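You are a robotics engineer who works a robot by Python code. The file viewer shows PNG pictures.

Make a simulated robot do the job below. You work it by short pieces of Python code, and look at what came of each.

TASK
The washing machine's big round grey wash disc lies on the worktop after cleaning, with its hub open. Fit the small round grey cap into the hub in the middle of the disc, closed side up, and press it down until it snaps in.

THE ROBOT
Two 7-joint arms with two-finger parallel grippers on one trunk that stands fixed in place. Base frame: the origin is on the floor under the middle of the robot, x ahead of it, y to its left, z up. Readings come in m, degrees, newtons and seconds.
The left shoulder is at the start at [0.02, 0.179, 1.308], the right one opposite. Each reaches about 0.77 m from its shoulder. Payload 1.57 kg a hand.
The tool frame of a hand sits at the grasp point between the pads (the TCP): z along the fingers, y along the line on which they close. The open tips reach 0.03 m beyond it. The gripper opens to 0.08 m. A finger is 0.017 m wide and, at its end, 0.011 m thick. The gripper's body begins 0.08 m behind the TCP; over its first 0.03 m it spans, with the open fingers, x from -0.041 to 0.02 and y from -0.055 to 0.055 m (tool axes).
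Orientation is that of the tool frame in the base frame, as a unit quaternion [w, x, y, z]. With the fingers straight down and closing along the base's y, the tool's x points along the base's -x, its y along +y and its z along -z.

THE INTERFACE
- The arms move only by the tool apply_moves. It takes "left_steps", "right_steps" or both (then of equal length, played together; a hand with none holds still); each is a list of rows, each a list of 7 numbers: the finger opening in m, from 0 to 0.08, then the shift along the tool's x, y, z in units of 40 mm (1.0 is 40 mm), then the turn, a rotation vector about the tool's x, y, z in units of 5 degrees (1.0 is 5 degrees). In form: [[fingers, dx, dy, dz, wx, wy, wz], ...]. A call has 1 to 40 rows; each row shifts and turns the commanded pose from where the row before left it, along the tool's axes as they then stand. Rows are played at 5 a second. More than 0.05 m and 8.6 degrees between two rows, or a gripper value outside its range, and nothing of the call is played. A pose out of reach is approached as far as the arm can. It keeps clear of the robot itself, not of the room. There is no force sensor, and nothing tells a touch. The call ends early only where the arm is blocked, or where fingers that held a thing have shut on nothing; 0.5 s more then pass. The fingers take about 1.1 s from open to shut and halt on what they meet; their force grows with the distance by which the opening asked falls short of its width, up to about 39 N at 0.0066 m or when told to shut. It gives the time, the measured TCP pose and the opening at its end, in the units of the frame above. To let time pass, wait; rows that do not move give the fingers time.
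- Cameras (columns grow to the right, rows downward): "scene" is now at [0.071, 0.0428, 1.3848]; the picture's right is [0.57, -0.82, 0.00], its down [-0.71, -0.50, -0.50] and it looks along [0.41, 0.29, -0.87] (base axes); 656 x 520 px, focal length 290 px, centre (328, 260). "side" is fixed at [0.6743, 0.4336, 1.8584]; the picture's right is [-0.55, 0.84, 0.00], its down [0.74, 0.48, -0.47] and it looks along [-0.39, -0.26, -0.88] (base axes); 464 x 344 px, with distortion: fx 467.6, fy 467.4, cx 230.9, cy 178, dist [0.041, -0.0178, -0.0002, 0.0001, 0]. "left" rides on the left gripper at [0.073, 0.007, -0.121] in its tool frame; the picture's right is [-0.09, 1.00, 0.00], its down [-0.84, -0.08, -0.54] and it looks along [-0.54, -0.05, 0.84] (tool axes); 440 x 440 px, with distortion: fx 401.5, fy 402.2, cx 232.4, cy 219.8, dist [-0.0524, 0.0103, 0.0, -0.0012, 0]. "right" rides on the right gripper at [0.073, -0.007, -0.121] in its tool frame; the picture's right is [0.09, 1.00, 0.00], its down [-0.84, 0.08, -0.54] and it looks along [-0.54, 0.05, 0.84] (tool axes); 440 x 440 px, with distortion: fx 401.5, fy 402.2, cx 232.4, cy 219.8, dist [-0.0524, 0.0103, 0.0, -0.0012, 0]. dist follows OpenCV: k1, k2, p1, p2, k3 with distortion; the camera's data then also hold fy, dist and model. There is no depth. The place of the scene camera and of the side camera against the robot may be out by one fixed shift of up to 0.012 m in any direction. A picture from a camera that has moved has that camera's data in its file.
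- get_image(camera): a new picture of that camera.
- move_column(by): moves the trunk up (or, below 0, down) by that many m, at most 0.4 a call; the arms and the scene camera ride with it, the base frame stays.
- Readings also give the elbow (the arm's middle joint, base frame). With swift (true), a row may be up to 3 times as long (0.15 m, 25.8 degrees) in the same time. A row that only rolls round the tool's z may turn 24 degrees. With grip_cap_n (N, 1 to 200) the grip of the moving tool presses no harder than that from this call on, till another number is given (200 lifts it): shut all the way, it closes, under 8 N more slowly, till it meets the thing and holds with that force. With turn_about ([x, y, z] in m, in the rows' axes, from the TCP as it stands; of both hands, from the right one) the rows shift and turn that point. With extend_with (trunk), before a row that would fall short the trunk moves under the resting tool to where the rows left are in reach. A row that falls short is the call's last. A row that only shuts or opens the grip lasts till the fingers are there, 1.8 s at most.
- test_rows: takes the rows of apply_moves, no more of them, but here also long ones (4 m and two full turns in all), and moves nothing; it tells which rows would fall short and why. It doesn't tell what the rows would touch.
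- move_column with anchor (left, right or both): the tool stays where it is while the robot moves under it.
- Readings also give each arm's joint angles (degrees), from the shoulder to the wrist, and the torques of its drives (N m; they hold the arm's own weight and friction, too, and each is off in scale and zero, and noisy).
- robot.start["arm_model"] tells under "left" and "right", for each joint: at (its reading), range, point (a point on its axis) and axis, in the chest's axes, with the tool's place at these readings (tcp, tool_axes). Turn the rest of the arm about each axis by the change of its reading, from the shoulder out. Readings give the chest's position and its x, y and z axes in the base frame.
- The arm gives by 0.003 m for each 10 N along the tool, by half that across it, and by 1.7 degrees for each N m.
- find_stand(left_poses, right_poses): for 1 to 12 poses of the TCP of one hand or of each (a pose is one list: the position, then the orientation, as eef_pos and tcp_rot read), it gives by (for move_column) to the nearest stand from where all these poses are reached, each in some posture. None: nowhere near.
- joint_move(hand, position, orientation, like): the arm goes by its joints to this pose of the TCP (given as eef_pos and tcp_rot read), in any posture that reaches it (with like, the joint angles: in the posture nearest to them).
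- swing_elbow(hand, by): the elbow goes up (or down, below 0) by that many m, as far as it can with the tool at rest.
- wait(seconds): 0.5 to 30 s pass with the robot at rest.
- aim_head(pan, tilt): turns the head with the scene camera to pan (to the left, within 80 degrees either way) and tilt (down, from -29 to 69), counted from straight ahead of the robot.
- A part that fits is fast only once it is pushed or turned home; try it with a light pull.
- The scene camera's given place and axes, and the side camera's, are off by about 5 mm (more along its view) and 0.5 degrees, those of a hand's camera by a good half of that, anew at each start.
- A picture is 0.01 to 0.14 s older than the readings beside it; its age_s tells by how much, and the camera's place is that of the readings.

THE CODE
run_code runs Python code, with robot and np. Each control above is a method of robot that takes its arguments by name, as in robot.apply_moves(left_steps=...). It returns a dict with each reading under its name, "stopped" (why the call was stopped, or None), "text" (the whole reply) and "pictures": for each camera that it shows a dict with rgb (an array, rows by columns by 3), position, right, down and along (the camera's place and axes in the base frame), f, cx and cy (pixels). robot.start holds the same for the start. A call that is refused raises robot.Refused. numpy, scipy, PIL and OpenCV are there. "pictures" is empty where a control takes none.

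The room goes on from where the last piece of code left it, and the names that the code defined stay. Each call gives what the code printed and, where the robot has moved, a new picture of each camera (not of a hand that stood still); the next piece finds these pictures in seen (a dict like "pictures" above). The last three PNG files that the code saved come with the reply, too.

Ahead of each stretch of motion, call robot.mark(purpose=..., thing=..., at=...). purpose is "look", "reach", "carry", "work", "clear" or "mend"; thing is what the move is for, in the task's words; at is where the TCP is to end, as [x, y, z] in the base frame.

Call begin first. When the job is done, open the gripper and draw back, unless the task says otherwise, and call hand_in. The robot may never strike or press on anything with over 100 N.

Request:
begin()

```text
The code runs in /workdir/runs/start0.
t: 0.0
left_eef_pos: [0.3276, 0.3553, 1.2555]
left_tcp_rot: [0.0, -0.001, 1.0, 0.0]
left_opening: 0.0799
left_joint angles: [-10.8, 116.1, 22.6, 104.4, 117.4, -93.0, 22.9]
left_joint torques: [6.38, 9.23, 4.9, -2.57, 0.07, 0.05, 0.01]
left_elbow: [0.069, 0.4336, 1.4395]
right_eef_pos: [0.3999, -0.0132, 1.19]
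right_tcp_rot: [0.0, -0.001, 1.0, 0.0]
right_opening: 0.0799
right_joint angles: [89.1, 19.3, -70.8, 93.5, -89.7, 109.0, -105.9]
right_joint torques: [13.81, -0.1, 5.38, -0.92, -0.01, -0.02, -0.05]
right_elbow: [0.3034, -0.2511, 1.3117]
trunk travel left (down, up): [-0.361, 0.209]
chest position: [-0.0009, -0.0004, 1.3067]
chest axes: [[1.0, 0.0, 0.0], [0.0, 1.0, 0.0], [0.0, 0.0, 1.0]]
head pan, tilt: [35.0, 60.0]
at 0 s; pictures: scene, right, left, side
```

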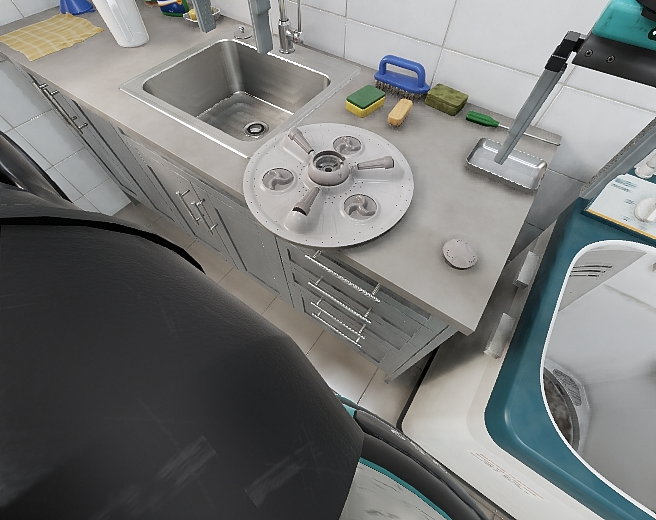

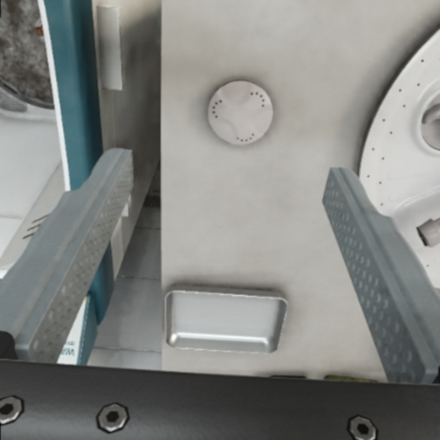

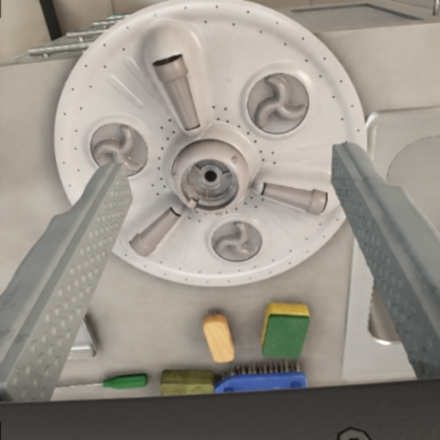

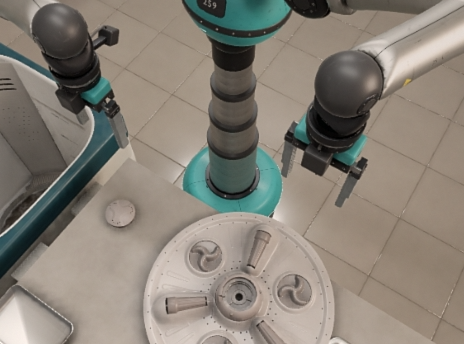

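```python
import cv2, json
from PIL import Image
S=robot.start
print(S.keys())
P=S['pictures']
for k,v in P.items():
    print(k,{a:(b if a!='rgb' else b.shape) for a,b in v.items()})
print(S['arm_model'])
def crop(p,x0,y0,x1,y1,s,name):
    im=p['rgb'][y0:y1,x0:x1]
    im=cv2.resize(im,None,fx=s,fy=s,interpolation=cv2.INTER_CUBIC)
    Image.fromarray(im).save(name); return im
a=crop(P['scene'],430,225,490,285,8,'a.png')
b=crop(P['right'],200,70,280,150,6,'a.png')
c=crop(P['side'],95,190,143,238,10,'a.png')
Image.fromarray(np.hstack([a,b,c])).save('a.png')
a=crop(P['scene'],298,135,358,195,8,'b.png')
b=crop(P['left'],162,128,258,224,5,'b.png')
c=crop(P['side'],209,265,269,325,8,'b.png')
Image.fromarray(np.hstack([a,b,c])).save('b.png')
```

```text
dict_keys(['stopped', 'text', 't', 'left_eef_pos', 'left_tcp_rot', 'left_opening', 'left_joint angles', 'left_joint torques', 'left_elbow', 'right_eef_pos', 'right_tcp_rot', 'right_opening', 'right_joint angles', 'right_joint torques', 'right_elbow', 'trunk travel left (down, up)', 'chest position', 'chest axes', 'head pan, tilt', 'pictures', 'arm_model'])
scene {'position': array([0.071 , 0.0428, 1.3848]), 'right': array([ 0.5739, -0.8189,  0.    ]), 'down': array([-0.7091, -0.4969, -0.5002]), 'along': array([ 0.4097,  0.2871, -0.8659]), 'f': 290.0, 'cx': 328.0, 'cy': 260.0, 'age_s': 0.029, 'rgb': (520, 656, 3)}
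right {'position': array([ 0.3279, -0.0206,  1.3109]), 'right': array([-0.0921,  0.9958,  0.0011]), 'down': array([0.8376, 0.0769, 0.5409]), 'along': array([ 0.5385,  0.0507, -0.8411]), 'f': 401.5, 'cx': 232.4, 'cy': 219.8, 'fy': 402.2, 'dist': array([-0.0524,  0.0103,  0.    , -0.0012,  0.    ]), 'model': 'radial', 'age_s': 0.023, 'rgb': (440, 440, 3)}
left {'position': array([0.2557, 0.361 , 1.3769]), 'right': array([ 0.0904,  0.9959, -0.0021]), 'down': array([ 0.8364, -0.0748,  0.543 ]), 'along': array([ 0.5406, -0.0508, -0.8397]), 'f': 401.5, 'cx': 232.4, 'cy': 219.8, 'fy': 402.2, 'dist': array([-0.0524,  0.0103,  0.    , -0.0012,  0.    ]), 'model': 'radial', 'age_s': 0.04, 'rgb': (440, 440, 3)}
side {'position': array([0.6743, 0.4336, 1.8584]), 'right': array([-0.5476,  0.8367,  0.    ]), 'down': array([ 0.7387,  0.4835, -0.4697]), 'along': array([-0.393 , -0.2572, -0.8828]), 'f': 467.6, 'cx': 230.9, 'cy': 178.0, 'fy': 467.4, 'dist': array([ 0.041 , -0.0178, -0.0002,  0.0001,  0.    ]), 'model': 'radial', 'age_s': 0.05, 'rgb': (344, 464, 3)}
{'left': {'at': [-10.79, 116.06, 22.55, 104.44, 117.36, -93.01, 22.88], 'range': [[-66.0, 170.0], [-23.0, 147.0], [-147.0, 147.0], [2.0, 144.0], [-164.0, 164.0], [-115.0, 115.0], [-172.0, 172.0]], 'point': [[0.02, 0.1132, 0.0], [0.02, 0.1792, 0.0], [0.0272, 0.2577, 0.0377], [0.0715, 0.436, 0.1304], [0.1598, 0.4262, 0.1479], [0.328, 0.3554, 0.1575], [0.328, 0.3554, 0.1025]], 'axis': [[0.0, -1.0, 0.0], [0.9823, 0.0, -0.1872], [-0.0823, -0.8983, -0.4316], [0.2214, 0.4058, -0.8867], [-0.9205, 0.3872, -0.0527], [-0.3877, -0.9218, -0.0003], [-0.0003, -0.0002, 1.0]], 'slides': [False, False, False, False, False, False, False], 'tcp': [0.3281, 0.3554, -0.0525], 'tool_axes': [[-1.0, -0.0012, -0.0003], [-0.0012, 1.0, 0.0002], [0.0003, 0.0002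, -1.0]]}, 'right': {'at': [89.08, 19.31, -70.76, 93.49, -89.71, 108.95, -105.91], 'range': [[-66.0, 170.0], [-23.0, 147.0], [-147.0, 147.0], [2.0, 144.0], [-164.0, 164.0], [-115.0, 115.0], [-172.0, 172.0]], 'point': [[0.02, -0.1132, 0.0], [0.02, -0.1792, 0.0], [0.1024, -0.2081, -0.0013], [0.3038, -0.2503, 0.0048], [0.3533, -0.1798, 0.0329], [0.4007, -0.0136, 0.0922], [0.4007, -0.0136, 0.0372]], 'axis': [[0.0, -1.0, 0.0], [-0.016, 0.0, -0.9999], [0.9436, -0.3306, -0.0151], [-0.0938, -0.3109, 0.9458], [0.2593, 0.9096, 0.3248], [-0.9617, 0.2741, 0.0], [0.0, 0.0, -1.0]], 'slides': [False, False, False, False, False, False, False], 'tcp': [0.4007, -0.0136, -0.1178], 'tool_axes': [[-1.0, 0.0, 0.0], [0.0, 1.0, 0.0], [0.0, 0.0, -1.0]]}}
at 0 s; pictures: a.png, b.png
```

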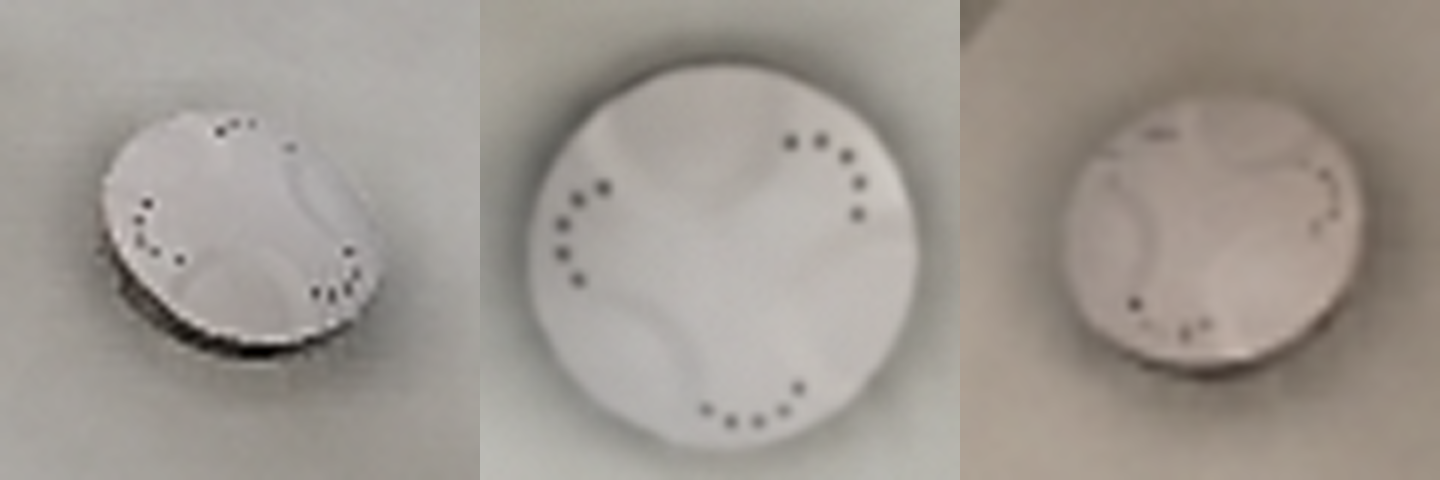

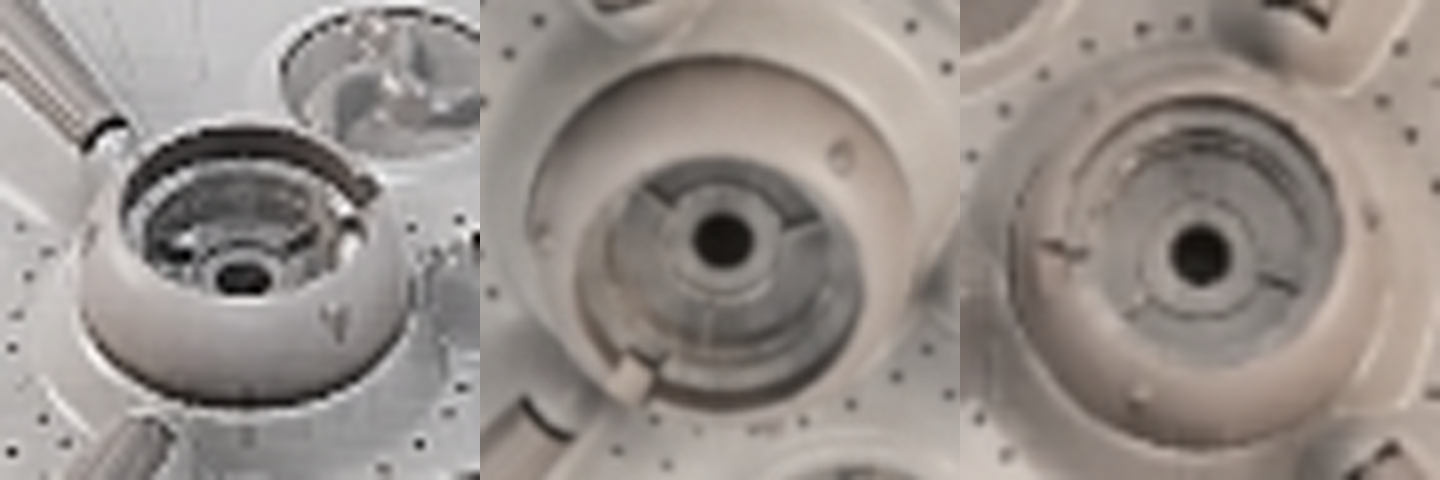

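```python
from scipy.spatial.transform import Rotation as Rot
from scipy.optimize import least_squares
def Kd(p):
    K=np.array([[p['f'],0,p['cx']],[0,p.get('fy',p['f']),p['cy']],[0,0,1.]])
    return K,np.array(p.get('dist',np.zeros(5)),float)
def Rc(p): return np.array([p['right'],p['down'],p['along']]).T
def ray(p,uv):
    K,d=Kd(p)
    n=cv2.undistortPoints(np.array([[uv]],float),K,d)[0,0]
    r=Rc(p)@np.array([n[0],n[1],1]); return np.array(p['position']),r/np.linalg.norm(r)
def proj(p,X):
    K,d=Kd(p); X=np.atleast_2d(X)
    Xc=(X-p['position'])@Rc(p)
    return cv2.projectPoints(Xc,np.zeros(3),np.zeros(3),K,d)[0][:,0]
def tri(obs):
    A=np.zeros((3,3));b=np.zeros(3);rs=[]
    for p,uv in obs:
        o,r=ray(p,uv);M=np.eye(3)-np.outer(r,r);A+=M;b+=M@o;rs.append((o,M))
    X=np.linalg.solve(A,b)
    return X,[round(np.linalg.norm(M@(X-o))*1000,1) for o,M in rs]
def onz(p,uv,z):
    o,r=ray(p,uv);return o+r*(z-o[2])/r[2]
np.set_printoptions(precision=4,suppress=True)
def cp(x0,y0,s,u,v): return (x0+(u+.5)/s-.5,y0+(v+.5)/s-.5)
capobs=[(P['scene'],cp(430,225,8,243,225)),(P['right'],cp(200,70,6,724-480,256)),(P['side'],cp(95,190,10,1212-960,228))]
print(tri(capobs))
hubobs=[(P['scene'],cp(298,135,8,249,211)),(P['left'],cp(162,128,5,719-480,284)),(P['side'],cp(209,265,8,1205-960,230))]
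print(tri(hubobs))
hole=[(P['scene'],cp(298,135,8,243,279)),(P['left'],cp(162,128,5,723-480,240)),(P['side'],cp(209,265,8,1200-960,256))]
print(tri(hole))
for k in ['scene','side','left','right']:
    im=P[k]['rgb']; Image.fromarray(cv2.resize(im,None,fx=2.5,fy=2.5,interpolation=cv2.INTER_CUBIC)).save(k+'.png') if k!='left' else None
```

```text
(array([ 0.4566, -0.    ,  0.9073]), [np.float64(2.0), np.float64(1.1), np.float64(2.2)])
(array([0.4733, 0.3191, 0.9584]), [np.float64(3.1), np.float64(5.8), np.float64(3.7)])
(array([0.4734, 0.3193, 0.9349]), [np.float64(4.6), np.float64(6.3), np.float64(3.6)])
at 0 s; pictures: scene.png, side.png, right.png
```

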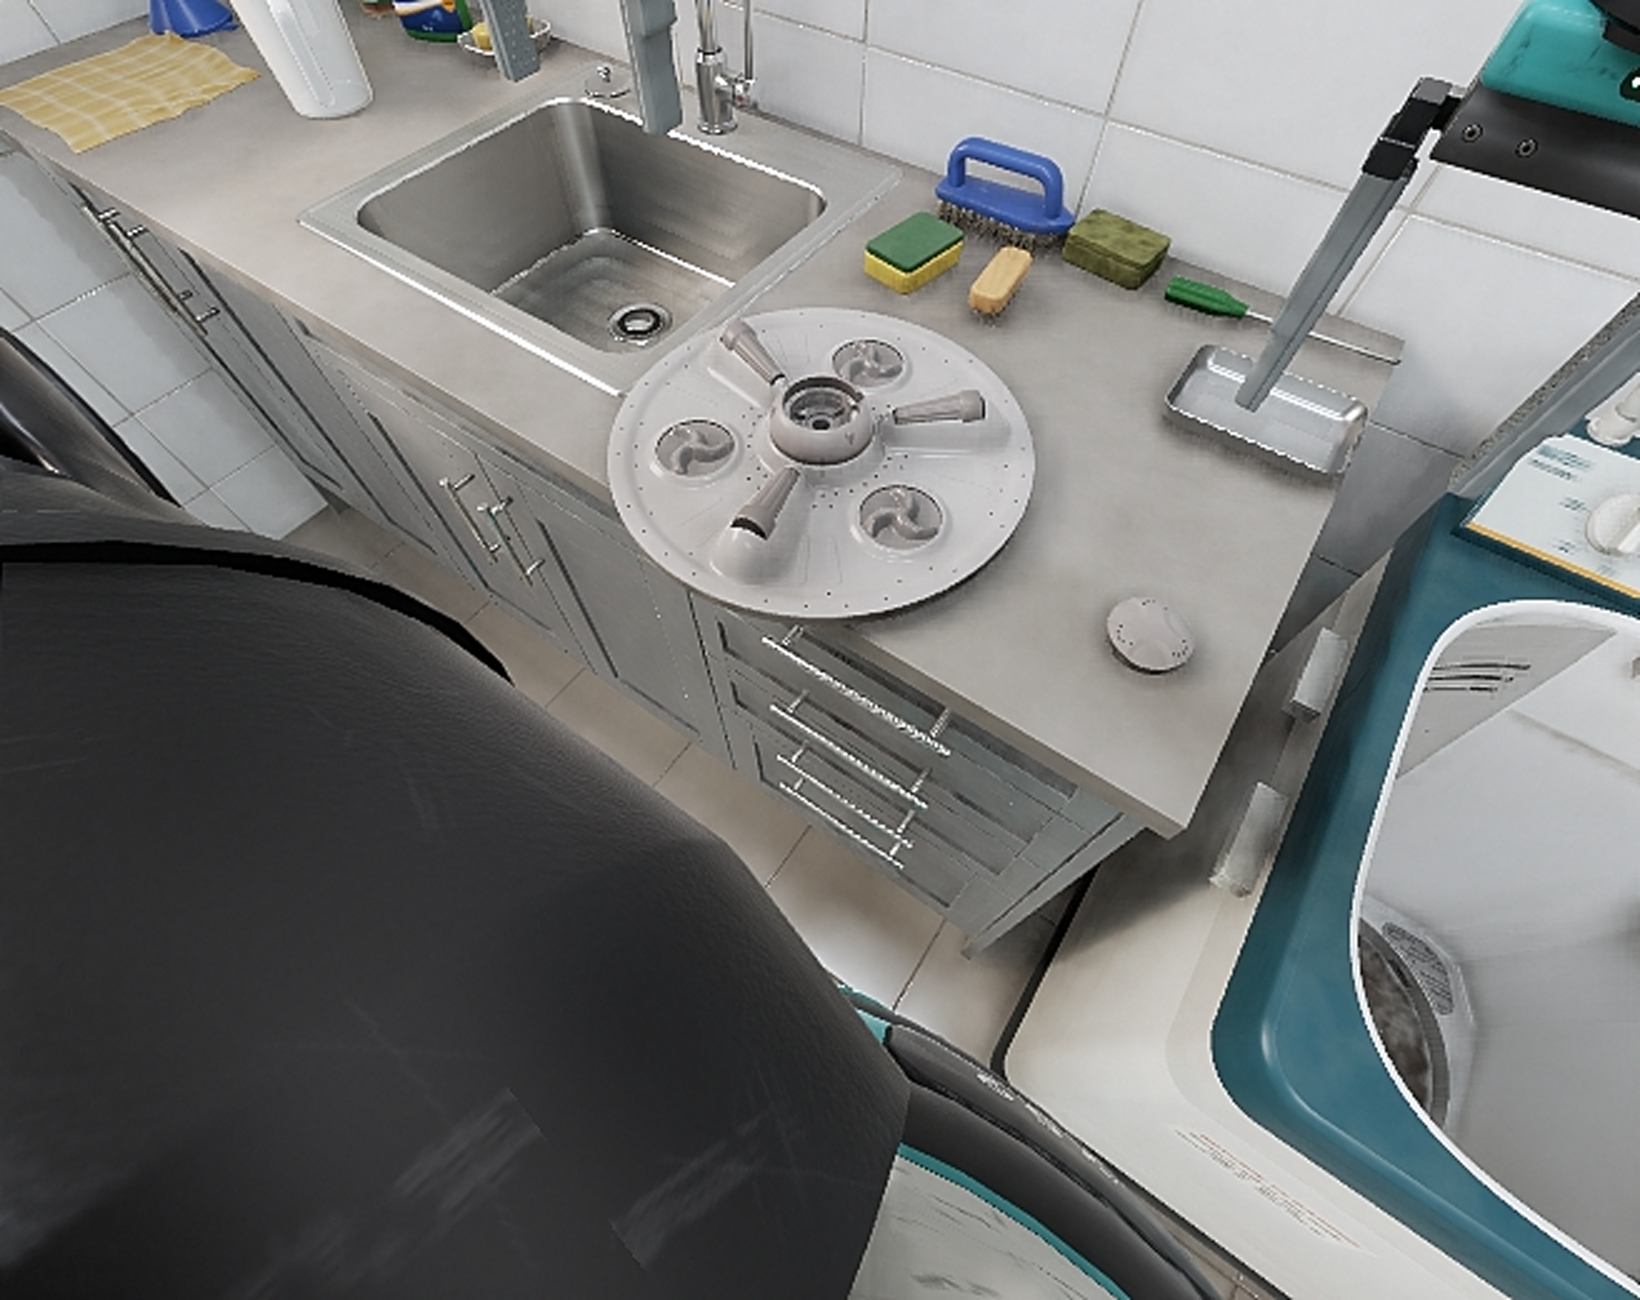

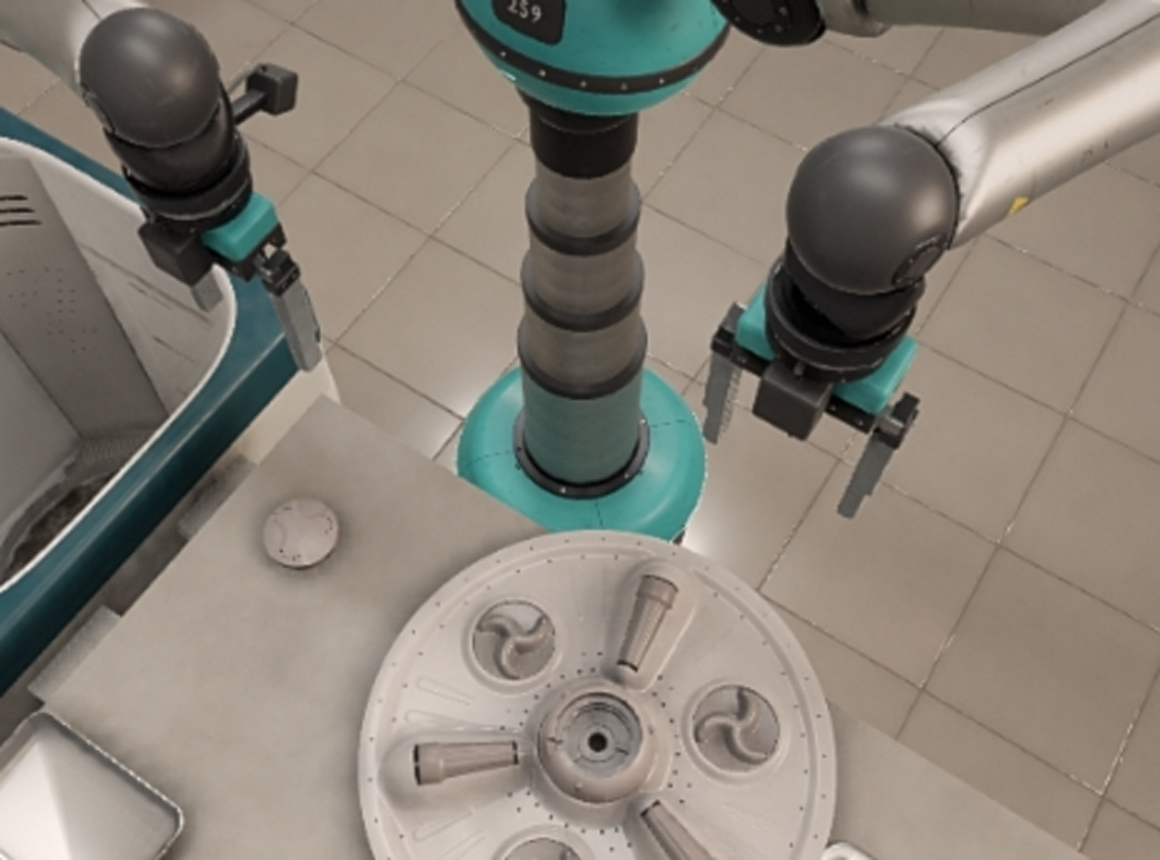

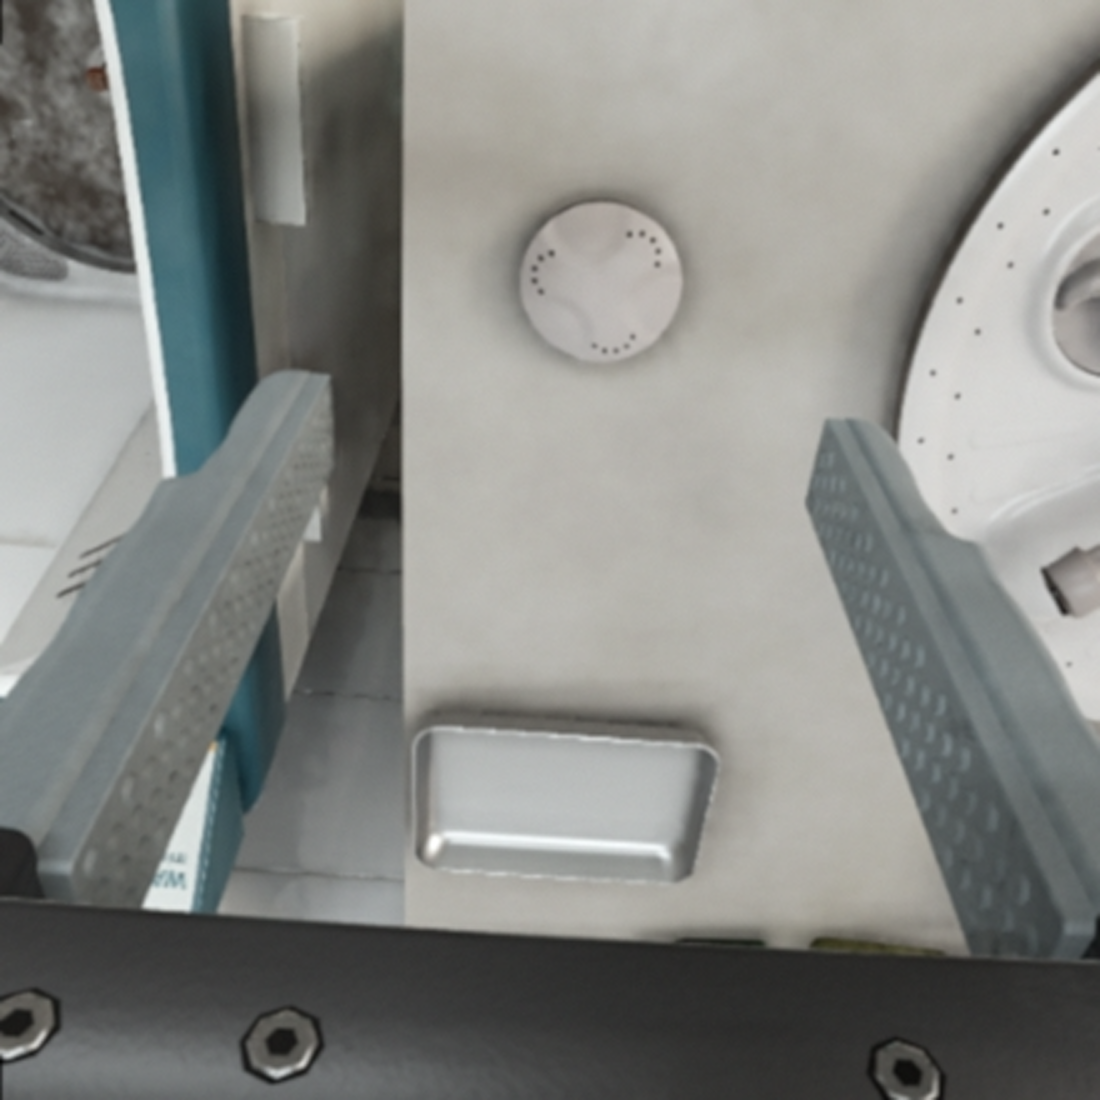

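```python
def avg(cam,n=4):
    ps=[robot.get_image(camera=cam)['pictures'][cam] for i in range(n)]
    p=dict(ps[-1]); p['rgb']=np.mean([q['rgb'].astype(float) for q in ps],0).round().astype(np.uint8); return p
A0={c:avg(c,4) for c in ['scene','side','left','right']}
def zoom(p,cx,cy,h,s,gamma=1.0,pts=None,interp=cv2.INTER_CUBIC):
    x0=int(round(cx-h));y0=int(round(cy-h))
    im=cv2.copyMakeBorder(p['rgb'],200,200,200,200,cv2.BORDER_CONSTANT)[y0+200:y0+200+2*h,x0+200:x0+200+2*h]
    im=cv2.resize(im,None,fx=s,fy=s,interpolation=interp)
    im=(255*(im/255.)**gamma).astype(np.uint8).copy()
    st=5 if h<=20 else (10 if h<=60 else 20)
    for t in range((x0//st+1)*st,x0+2*h,st):
        u=int((t-x0+.5)*s);cv2.line(im,(u,0),(u,6),(255,255,0),1);cv2.putText(im,str(t),(u-12,18),0,0.35,(255,255,0),1)
    for t in range((y0//st+1)*st,y0+2*h,st):
        u=int((t-y0+.5)*s);cv2.line(im,(0,u),(6,u),(255,255,0),1);cv2.putText(im,str(t),(8,u+4),0,0.35,(255,255,0),1)
    if pts is not None:
        cols=[(255,0,0),(0,255,0),(0,120,255),(255,0,255),(0,255,255)]
        for i,pp in enumerate(pts):
            for q in np.atleast_2d(pp):
                cv2.circle(im,(int((q[0]-x0+.5)*s),int((q[1]-y0+.5)*s)),1,cols[i%5],-1)
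    return im
def save(name,*ims): Image.fromarray(np.hstack(ims)).save(name)
save('a.png',zoom(A0['scene'],460,254,24,15,0.7),zoom(A0['side'],120,213,24,15,0.7))
save('b.png',zoom(A0['scene'],472,330,20,15),zoom(A0['side'],130,160,20,15))
save('c.png',zoom(A0['scene'],328,165,30,14),zoom(A0['left'],210,178,42,10))
```

```text
at 0 s; pictures: a.png, b.png, c.png
```

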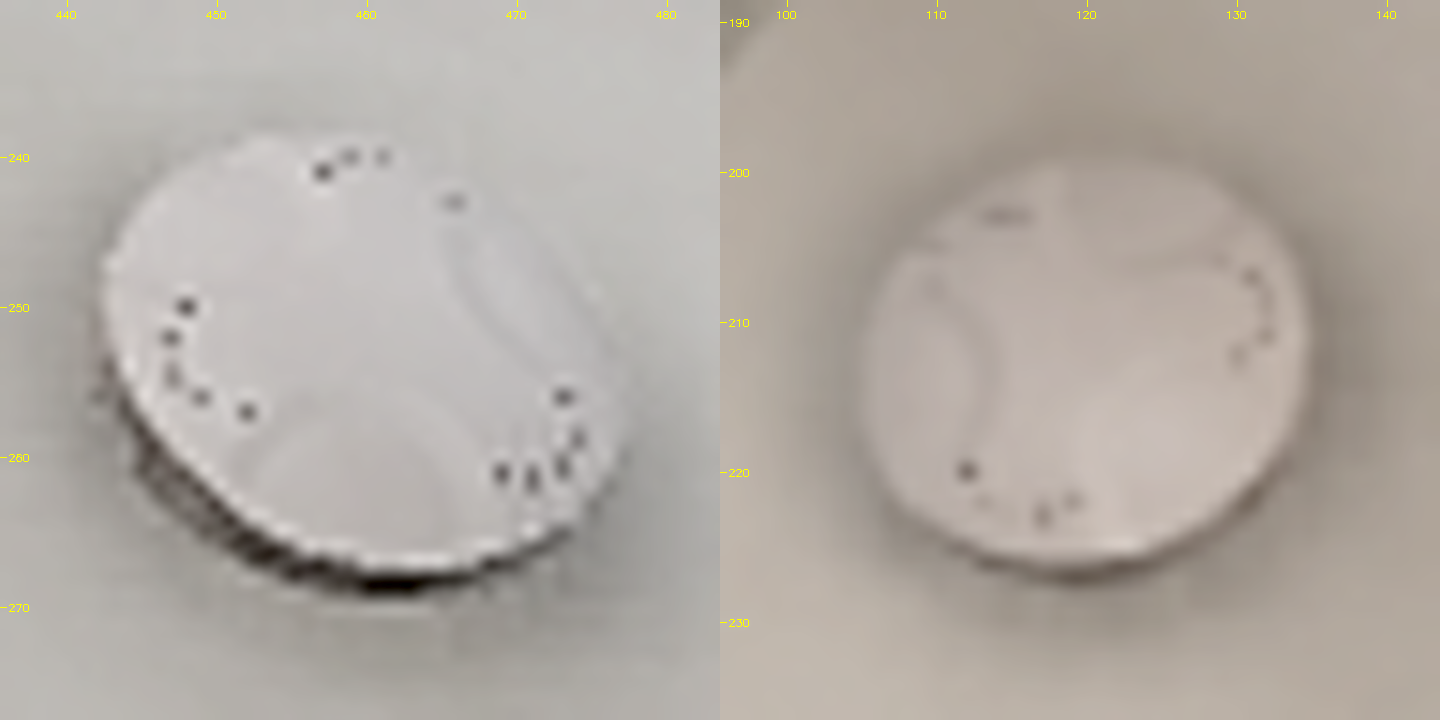

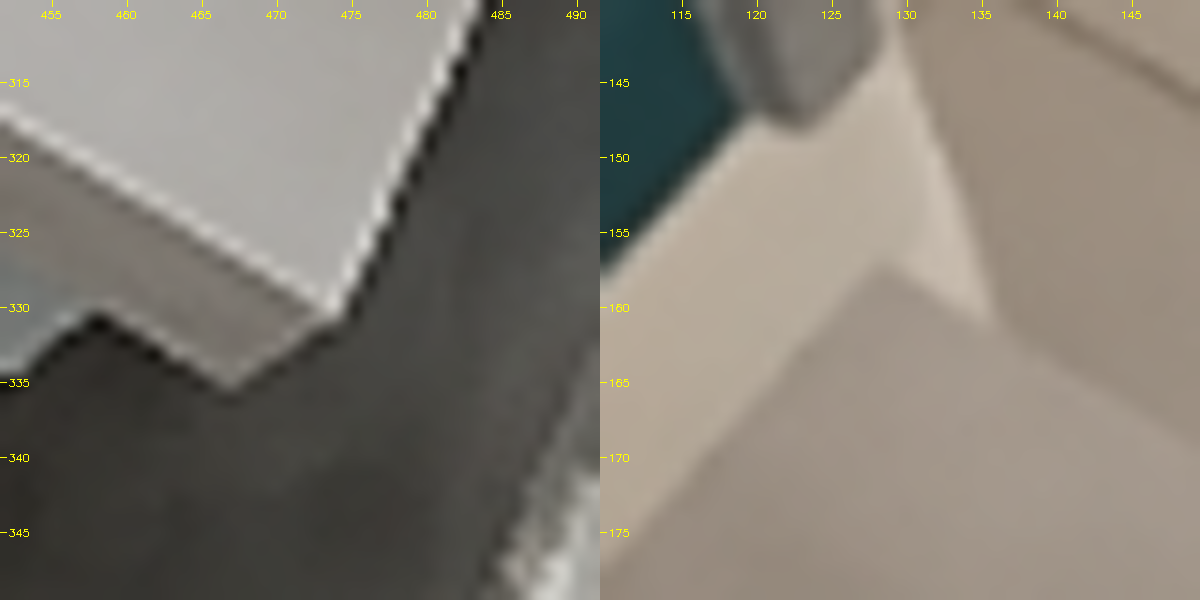

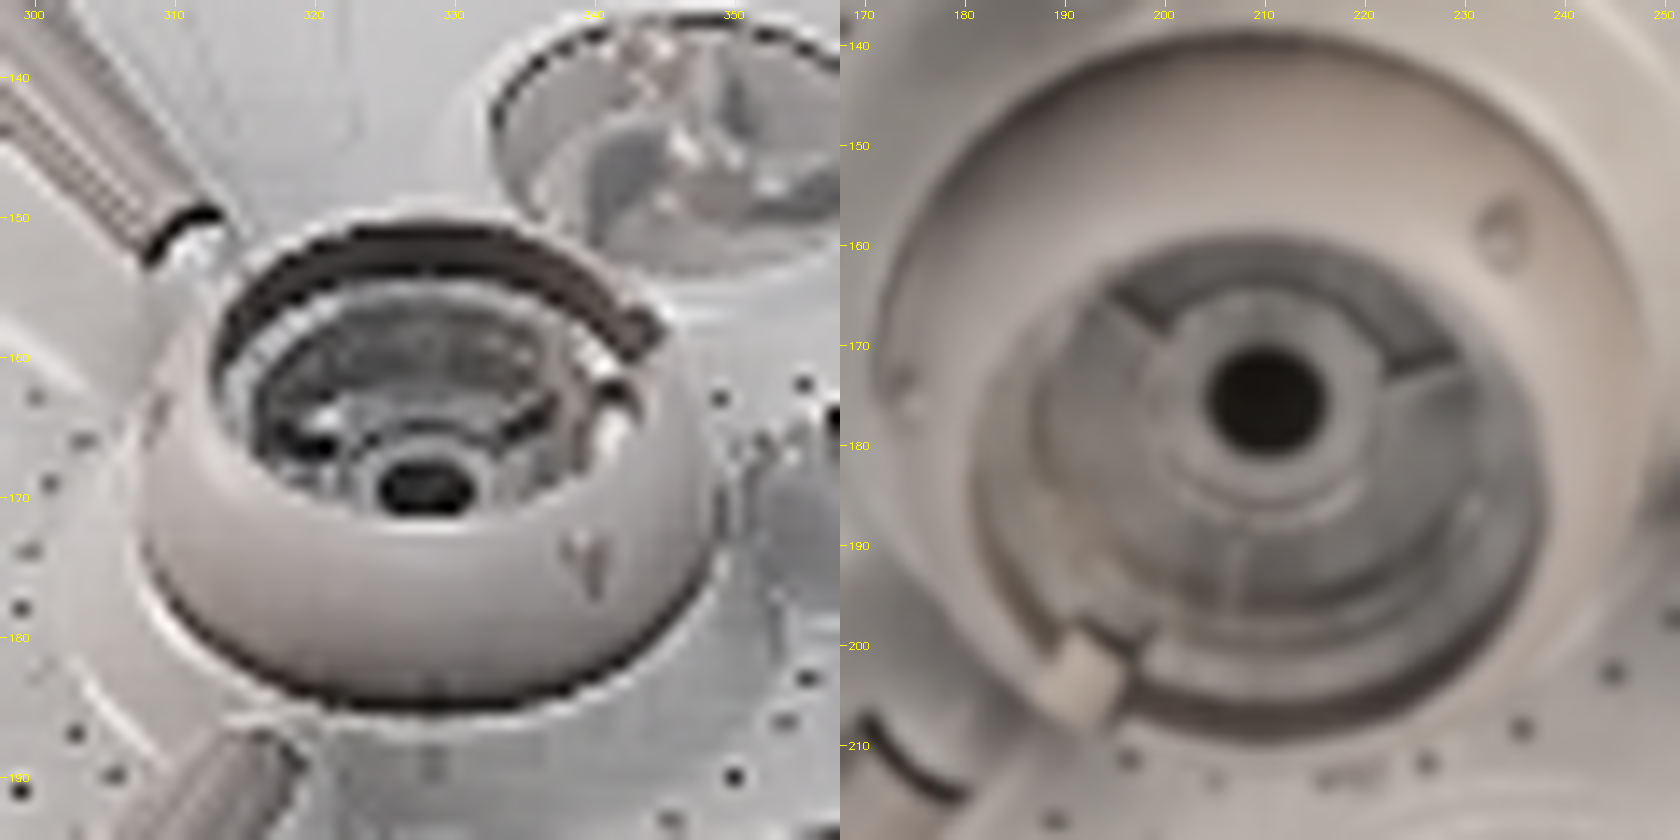

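```python
print('corner',tri([(A0['scene'],(474.2,331)),(A0['side'],(128.2,156.8))]))
# cap rim points
rim={'scene':[(442.5,250),(443.3,254),(446,259),(451,264),(456,266.5),(462,267.4),(468,266.8),(473,264.5),(477,259),(443.5,245),(447,241),(453,238.3)],
'side':[(105,214),(106,220),(110,224),(118,226),(125,225),(130,221.5),(134,215),(134.8,210),(133,204),(128,200),(121,198.8),(113,201),(107,207)],
'right':[cp(200,70,6,u-480,v) for u,v in [(529,260),(560,155),(640,85),(724,65),(810,85),(885,150),(917,250),(890,350),(820,425),(724,449),(630,425),(555,355)]]}
def fitc(pts):
    pts=np.array(pts);A=np.c_[2*pts[:,:2],np.ones(len(pts))];b=(pts[:,:2]**2).sum(1)
    s=np.linalg.lstsq(A,b,rcond=None)[0];r=np.sqrt(s[2]+s[0]**2+s[1]**2)
    return np.array([s[0],s[1],r,np.std(np.linalg.norm(pts[:,:2]-s[:2],axis=1))])
for z in [0.9,0.905,0.91,0.915]:
    for k in rim: print(z,k,fitc([onz(A0[k],uv,z) for uv in rim[k]]))
hrim={'scene':[(312.5,161),(315,155.5),(321,151.5),(328,150.3),(335,151.5),(340,154.5),(344,163),(341,168),(335,171),(328,171.7),(320,170),(314.5,166)],
'left':[(180.3,184),(183,172),(190,164.5),(200,160),(210,158.7),(222,161),(232,168),(237.5,178),(238.7,186),(235,198),(226,206.5),(212,210),(200,208.5),(186,199),(182,192)]}
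for z in [0.95,0.955,0.96,0.965]:
    for k in hrim: print(z,k,fitc([onz(A0[k],uv,z) for uv in hrim[k]]))
q=[0,0,1,0]
for h in ['left','right']:
    try: print(h,robot.find_stand(**{h+'_poses':[[0.457,0,0.925]+q,[0.473,0.319,0.985]+q,[0.473,0.319,1.05]+q]})['text'])
    except Exception as e: print(e)
```

```text
corner (array([ 0.3317, -0.0812,  0.8959]), [np.float64(1.7), np.float64(1.7)])
0.9 scene [0.4624 0.0019 0.0335 0.0005]
0.9 side [ 0.4556 -0.0053  0.0333  0.0004]
0.9 right [0.4594 0.0001 0.0339 0.0002]
0.905 scene [0.4583 0.0023 0.0331 0.0005]
0.905 side [ 0.4568 -0.003   0.0332  0.0004]
0.905 right [ 0.4578 -0.0001  0.0335  0.0002]
0.91 scene [0.4543 0.0027 0.0328 0.0005]
0.91 side [ 0.4579 -0.0007  0.033   0.0004]
0.91 right [ 0.4562 -0.0004  0.0331  0.0002]
0.915 scene [0.4503 0.0031 0.0324 0.0004]
0.915 side [0.4591 0.0016 0.0328 0.0004]
0.915 right [ 0.4546 -0.0006  0.0326  0.0002]
0.95 scene [0.4795 0.3281 0.0336 0.0006]
0.95 left [0.4791 0.3124 0.035  0.0003]
0.955 scene [0.4748 0.3248 0.0332 0.0006]
0.955 left [0.4765 0.3129 0.0346 0.0003]
0.96 scene [0.4701 0.3215 0.0328 0.0006]
0.96 left [0.4739 0.3135 0.0342 0.0003]
0.965 scene [0.4654 0.3182 0.0324 0.0006]
0.965 left [0.4713 0.3141 0.0338 0.0003]
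left by: None
right by: None
at 0 s; pictures: scene, side
```

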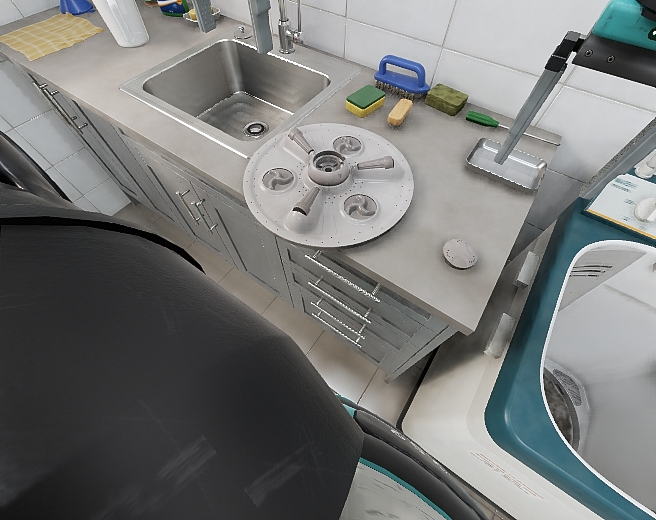

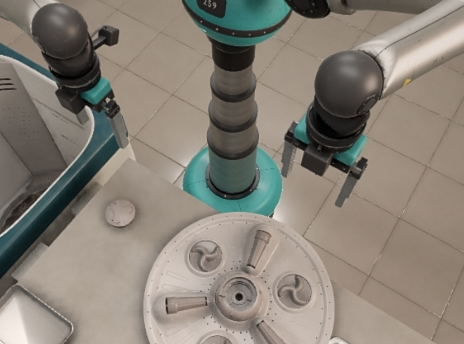

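```python
def Q(q): return Rot.from_quat([q[1],q[2],q[3],q[0]])
def toq(R): x=R.as_quat(); return [x[3],x[0],x[1],x[2]]
DOWN=Q([0,0,1,0])
def yaw(a): return Rot.from_euler('z',a,degrees=True)*DOWN
def pose(r,h): return np.array(r[h+'_eef_pos'],float),Q(r[h+'_tcp_rot'])
def rows_from(p0,R0,poses,g):
    rows=[];p,R=p0,R0
    for i,(p1,R1) in enumerate(poses):
        d=R.inv().apply(p1-p)/0.04; w=np.degrees((R.inv()*R1).as_rotvec())/5
        rows.append([float(g[i] if hasattr(g,'__len__') else g)]+[float(x) for x in d]+[float(x) for x in w]); p,R=np.array(p1),R1
    return rows
def line(p0,R0,p1,R1,n,ease=True):
    out=[];w=(R1*R0.inv()).as_rotvec();p1=np.array(p1,float)
    for i in range(1,n+1):
        t=i/n; s=(1-np.cos(np.pi*t))/2 if ease else t
        out.append((p0+(p1-p0)*s,Rot.from_rotvec(w*s)*R0))
    return out
pl,Rl=pose(S,'left');pr,Rr=pose(S,'right')
for ps in [[0.457,0,0.925],[0.473,0.319,0.985],[0.473,0.319,1.05]]:
  for h in ['left','right']:
    print(ps,h,robot.find_stand(**{h+'_poses':[ps+q]})['text'])
L=[(np.array(x),DOWN) for x in [[0.45,0.31,1.08],[0.457,0,1.0],[0.457,0,0.925],[0.457,0,1.03],[0.473,0.315,1.03],[0.473,0.315,0.98]]]
Rw=[(np.array([0.38,-0.25,1.19]),DOWN)]*6
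print(robot.test_rows(left_steps=rows_from(pl,Rl,L,0.08),right_steps=rows_from(pr,Rr,Rw,0.08))['text'])
Rw=[(np.array(x),DOWN) for x in [[0.457,0,1.0],[0.457,0,0.925],[0.457,0,1.03],[0.473,0.315,1.03],[0.473,0.315,0.98]]]
L=[(np.array([0.3,0.55,1.25]),DOWN)]*5
print(robot.test_rows(left_steps=rows_from(pl,Rl,L,0.08),right_steps=rows_from(pr,Rr,Rw,0.08))['text'])
```

```text
[0.457, 0, 0.925] left by: None
[0.457, 0, 0.925] right by: -0.2
[0.473, 0.319, 0.985] left by: -0.1
[0.473, 0.319, 0.985] right by: None
[0.473, 0.319, 1.05] left by: 0.0
[0.473, 0.319, 1.05] right by: None
left hand would fall short: row 2, 3, 4, 5, 6 (row 2: joint 1, 2 at its end (1 is at the shoulder); short by 0.191 m and 0.0 degrees; another posture of the arm reaches the last pose; with extend_with the robot looks for a place from which the rows are in reach)
right hand would fall short: row 4, 5 (row 4: joint 2 at its end (1 is at the shoulder); short by 0.163 m and 0.0 degrees; no clear posture reaches the last pose from here; with extend_with the robot looks for a place from which the rows are in reach)
at 0 s; pictures: scene, side
```

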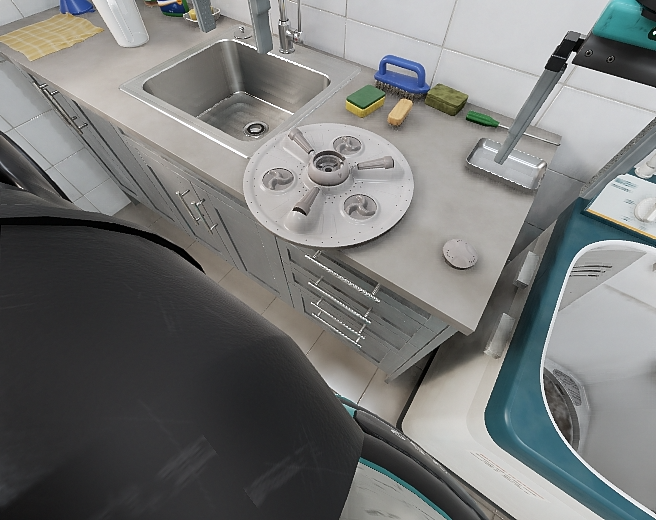

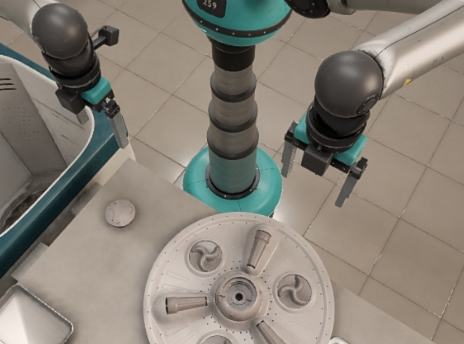

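```python
AM=S['arm_model']; CH=np.array(S['chest position'])
def fk(h,q,ch=CH,pts=False):
    m=AM[h];R=np.eye(3);t=np.zeros(3);js=[]
    for i in range(7):
        a=np.array(m['axis'][i]);p=np.array(m['point'][i]); js.append(R@p+t+ch)
        Ri=Rot.from_rotvec(a/np.linalg.norm(a)*np.radians(q[i]-m['at'][i])).as_matrix()
        t=R@(p-Ri@p)+t;R=R@Ri
    P_=R@np.array(m['tcp'])+t+ch; RR=R@np.array(m['tool_axes']).T
    return (P_,RR,np.array(js)) if pts else (P_,RR)
def ik(h,p,R,q0,ch=CH,w=1e-4,mg=0):
    rg=np.array(AM[h]['range']);Rm=R.as_matrix();q0=np.array(q0,float)
    def f(q):
        a,b=fk(h,q,ch);return np.r_[(a-p)*10,Rot.from_matrix(b@Rm.T).as_rotvec()*2,w*(q-q0)]
    s=least_squares(f,np.clip(q0,rg[:,0]+mg+.1,rg[:,1]-mg-.1),bounds=(rg[:,0]+mg,rg[:,1]-mg),max_nfev=60)
    return s.x,np.linalg.norm(s.fun[:6])
rng=np.random.default_rng(0);rg=np.array(AM['left']['range'])
np.set_printoptions(precision=3,suppress=True,linewidth=160)
for nm,p in [('cap',[0.457,0,0.925]),('hub',[0.474,0.315,0.985])]:
    sol=[]
    for i in range(14):
        x,e=ik('left',np.array(p),DOWN,rng.uniform(rg[:,0],rg[:,1]),mg=3)
        if e<0.01: sol.append(x)
    for x in sorted(sol,key=lambda x:x[0]): print(nm,x.round(0),fk('left',x,pts=True)[2][3])
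```

```text
cap [  44.   -1.  -41.   65.   27. -100.   38.] [0.236 0.154 1.112]
cap [  45.   -0.  -43.   65.   29. -100.   39.] [0.238 0.158 1.114]
cap [ 52.   6. -59.  65.  45. -94.  47.] [0.258 0.183 1.138]
cap [ 63.  10. -80.  65.  64. -83.  54.] [0.282 0.201 1.179]
cap [  65.   10.  -83.   65. -113.   82. -125.] [0.285 0.202 1.186]
cap [  78.    9. -107.   65.  -94.   68. -122.] [0.303 0.197 1.237]
cap [  95.   -4. -144.   65.  126.  -46.   51.] [0.31  0.144 1.31 ]
hub [  41.   24.   -7.   71.   24. -111.   -2.] [0.214 0.295 1.123]
hub [  41.   28.  -12.   71.   30. -109.    2.] [0.212 0.308 1.129]
hub [  47.   39.  -33.   71.   50. -101.   12.] [0.208 0.348 1.161]
hub [ 65. -16.  70.  71. 117.  93. 130.] [0.283 0.124 1.194]
hub [104.  -4. 144.  71.  50.  49. 135.] [0.307 0.178 1.357]
hub [104.  -4. 144.  71.  50.  49. 135.] [0.307 0.178 1.357]
at 0 s; pictures: none, as the robot has not moved
```

```python
print('hinge',tri([(A0['scene'],(1323/2.5,629/2.5)),(A0['right'],(304/2.5,224/2.5))]))
# white rim of the washer: a line along x, seen in scene and right
for z in [0.85,0.9,0.95,1.0]:
    print(z,onz(A0['scene'],(1385/2.5,780/2.5),z),onz(A0['right'],(135/2.5,200/2.5),z),onz(A0['side'],(130/2.5,465/2.5),z))
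def campose(h,p,R):
    c=P[h];p0,R0=pose(S,h);d=R*R0.inv();o=dict(c)
    o['position']=p+d.apply(c['position']-p0)
    for k in ['right','down','along']:o[k]=d.apply(c[k])
    return o
cap=np.array([0.457,0,0.907]);hub=np.array([0.474,0.316,0.958])
qr=S['right_joint angles']
for p,ya,ti in [([0.37,-0.21,1.05],25,45),([0.38,-0.21,1.05],35,40),([0.36,-0.21,1.05],15,50),([0.39,-0.21,1.04],30,50)]:
    R=Rot.from_euler('x',ti,degrees=True)*yaw(ya);p=np.array(p)
    c=campose('right',p,R)
    x=qr
    for pp,RR in line(pr,Rr,p,R,5): x,e=ik('right',pp,RR,x)
    print(p,ya,ti,c['position'],proj(c,[cap,hub,hub+[0,0,.05]]).round().tolist(),x.round(),round(e,4),fk('right',x,pts=True)[2][[3,5]].tolist())
    print(robot.test_rows(right_steps=rows_from(pr,Rr,line(pr,Rr,p,R,12),0.08))['text'])
ql=np.array(S['left_joint angles'])
xg,e=ik('left',np.array([0.44,0,1.04]),DOWN,[65,12,-75,70,65,-88,50]);print(xg,e)
for t in np.linspace(0,1,9):
    a,b,js=fk('left',ql+(xg-ql)*t,pts=True);print(a,b[:,2],js[3])
```

```text
hinge (array([ 0.405, -0.076,  1.043]), [np.float64(10.9), np.float64(10.9)])
0.85 [ 0.479 -0.204  0.85 ] [ 0.455 -0.21   0.85 ] [ 0.48  -0.209  0.85 ]
0.9 [ 0.441 -0.181  0.9  ] [ 0.441 -0.19   0.9  ] [ 0.489 -0.177  0.9  ]
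0.95 [ 0.403 -0.157  0.95 ] [ 0.427 -0.169  0.95 ] [ 0.499 -0.145  0.95 ]
1.0 [ 0.365 -0.134  1.   ] [ 0.414 -0.149  1.   ] [ 0.509 -0.113  1.   ]
[ 0.37 -0.21  1.05] 25 45 [ 0.308 -0.322  1.109] [[230.0, 164.0], [365.0, 198.0], [389.0, 219.0]] [  19.   45.   -5.  104.  -90.   98. -172.] 0.2706 [[0.11267414255217821, -0.3837987558390479, 1.1191645781484894], [0.3610468233619012, -0.3394684594866794, 1.216123896942426]]
right hand would fall short: row 10, 11 (row 10: joint 7 at its end (1 is at the shoulder); short by 0.015 m and 3.0 degrees; another posture of the arm reaches the last pose; with extend_with the robot looks for a place from which the rows are in reach)
[ 0.38 -0.21  1.05] 35 40 [ 0.325 -0.324  1.112] [[236.0, 170.0], [358.0, 233.0], [377.0, 258.0]] [  27.   55.  -21.  109.  -90.   88. -172.] 0.4517 [[0.12242822463178556, -0.4116119297593153, 1.1613864507745701], [0.36080122245001917, -0.3082109086301794, 1.2358298257136275]]
right hand would fall short: row 9, 10, 11, 12 (row 9: joint 7 at its end (1 is at the shoulder); short by 0.006 m and 1.0 degrees; another posture of the arm reaches the last pose; with extend_with the robot looks for a place from which the rows are in reach)
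[ 0.36 -0.21  1.05] 15 50 [ 0.292 -0.319  1.108] [[223.0, 163.0], [365.0, 165.0], [392.0, 182.0]] [  15.   37.    5.  100.  -90.  105. -172.] 0.0716 [[0.10634205907375364, -0.3580453120717761, 1.0918298832643316], [0.35799380123449975, -0.3665915998295967, 1.190082788613418]]
right hand would fall short: row 11 (row 11: joint 7 at its end (1 is at the shoulder); short by 0.005 m and 1.0 degrees; another posture of the arm reaches the last pose; with extend_with the robot looks for a place from which the rows are in reach)
[ 0.39 -0.21  1.04] 30 50 [ 0.331 -0.33   1.085] [[221.0, 142.0], [341.0, 183.0], [364.0, 205.0]] [  21.   45.   -8.  103.  -90.   94. -172.] 0.5364 [[0.1186602922822277, -0.38259363905391275, 1.1209474050827604], [0.36891293547643583, -0.33397321182712675, 1.2107524268776237]]
right hand would fall short: row 9, 10, 11 (row 9: joint 7 at its end (1 is at the shoulder); short by 0.014 m and 3.0 degrees; another posture of the arm reaches the last pose; with extend_with the robot looks for a place from which the rows are in reach)
[ 70.188  14.356 -72.078  81.737  68.92  -99.22   62.617] 9.664419528262925e-06
[0.327 0.355 1.255] [ 0.001 -0.    -1.   ] [0.071 0.435 1.437]
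[0.318 0.399 1.21 ] [ 0.027 -0.116 -0.993] [0.048 0.461 1.379]
[0.319 0.408 1.149] [ 0.024 -0.236 -0.971] [0.047 0.47  1.314]
[0.333 0.379 1.088] [-0.011 -0.341 -0.94 ] [0.068 0.462 1.253]
[0.359 0.319 1.04 ] [-0.072 -0.403 -0.912] [0.107 0.438 1.204]
[0.387 0.239 1.013] [-0.139 -0.401 -0.905] [0.159 0.4   1.175]
[0.412 0.153 1.007] [-0.177 -0.324 -0.929] [0.213 0.349 1.168]
[0.429 0.071 1.017] [-0.141 -0.181 -0.973] [0.261 0.289 1.184]
[ 0.44 -0.    1.04] [-0. -0. -1.] [0.294 0.225 1.217]
at 0 s; pictures: scene, side
```

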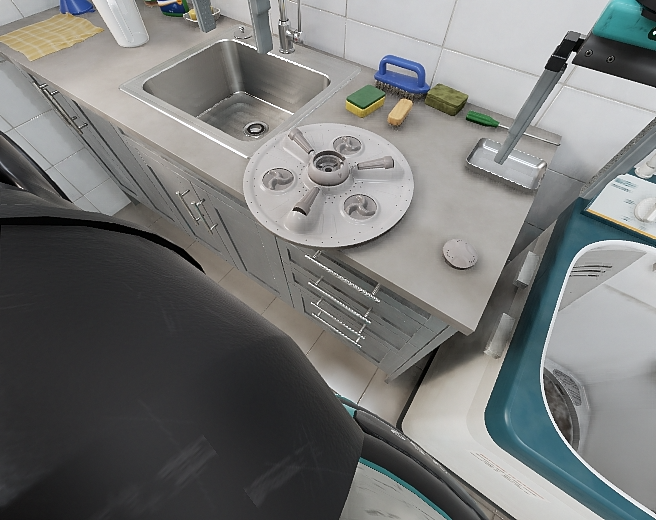

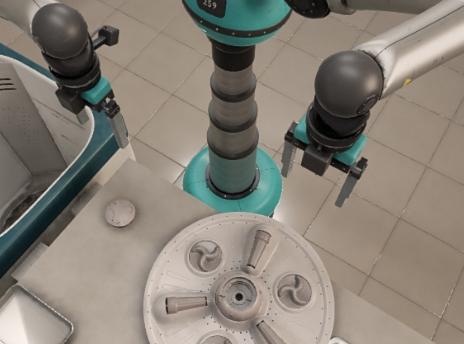

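```python
for p,ya,ti in [([0.34,-0.22,1.06],0,45),([0.35,-0.22,1.05],3,48)]:
    R=Rot.from_euler('x',ti,degrees=True)*yaw(ya);p=np.array(p)
    c=campose('right',p,R)
    x=qr
    for pp,RR in line(pr,Rr,p,R,5): x,e=ik('right',pp,RR,x)
    print(p,ya,ti,c['position'],proj(c,[cap,hub,hub+[0,0,.05]]).round().tolist(),x.round(),round(e,4))
    print(robot.test_rows(right_steps=rows_from(pr,Rr,line(pr,Rr,p,R,10),0.08))['text'])
```

```text
[ 0.34 -0.22  1.06] 0 45 [ 0.268 -0.311  1.14 ] [[267.0, 177.0], [424.0, 146.0], [456.0, 158.0]] [  46.   78.  -58.  105.  -57.   65. -168.] 0.0
every row is in reach
[ 0.35 -0.22  1.05] 3 48 [ 0.278 -0.317  1.123] [[257.0, 171.0], [406.0, 145.0], [437.0, 158.0]] [  30.   72.  -40.  100.  -60.   70. -172.] 0.0001
every row is in reach
at 0 s; pictures: scene, side
```

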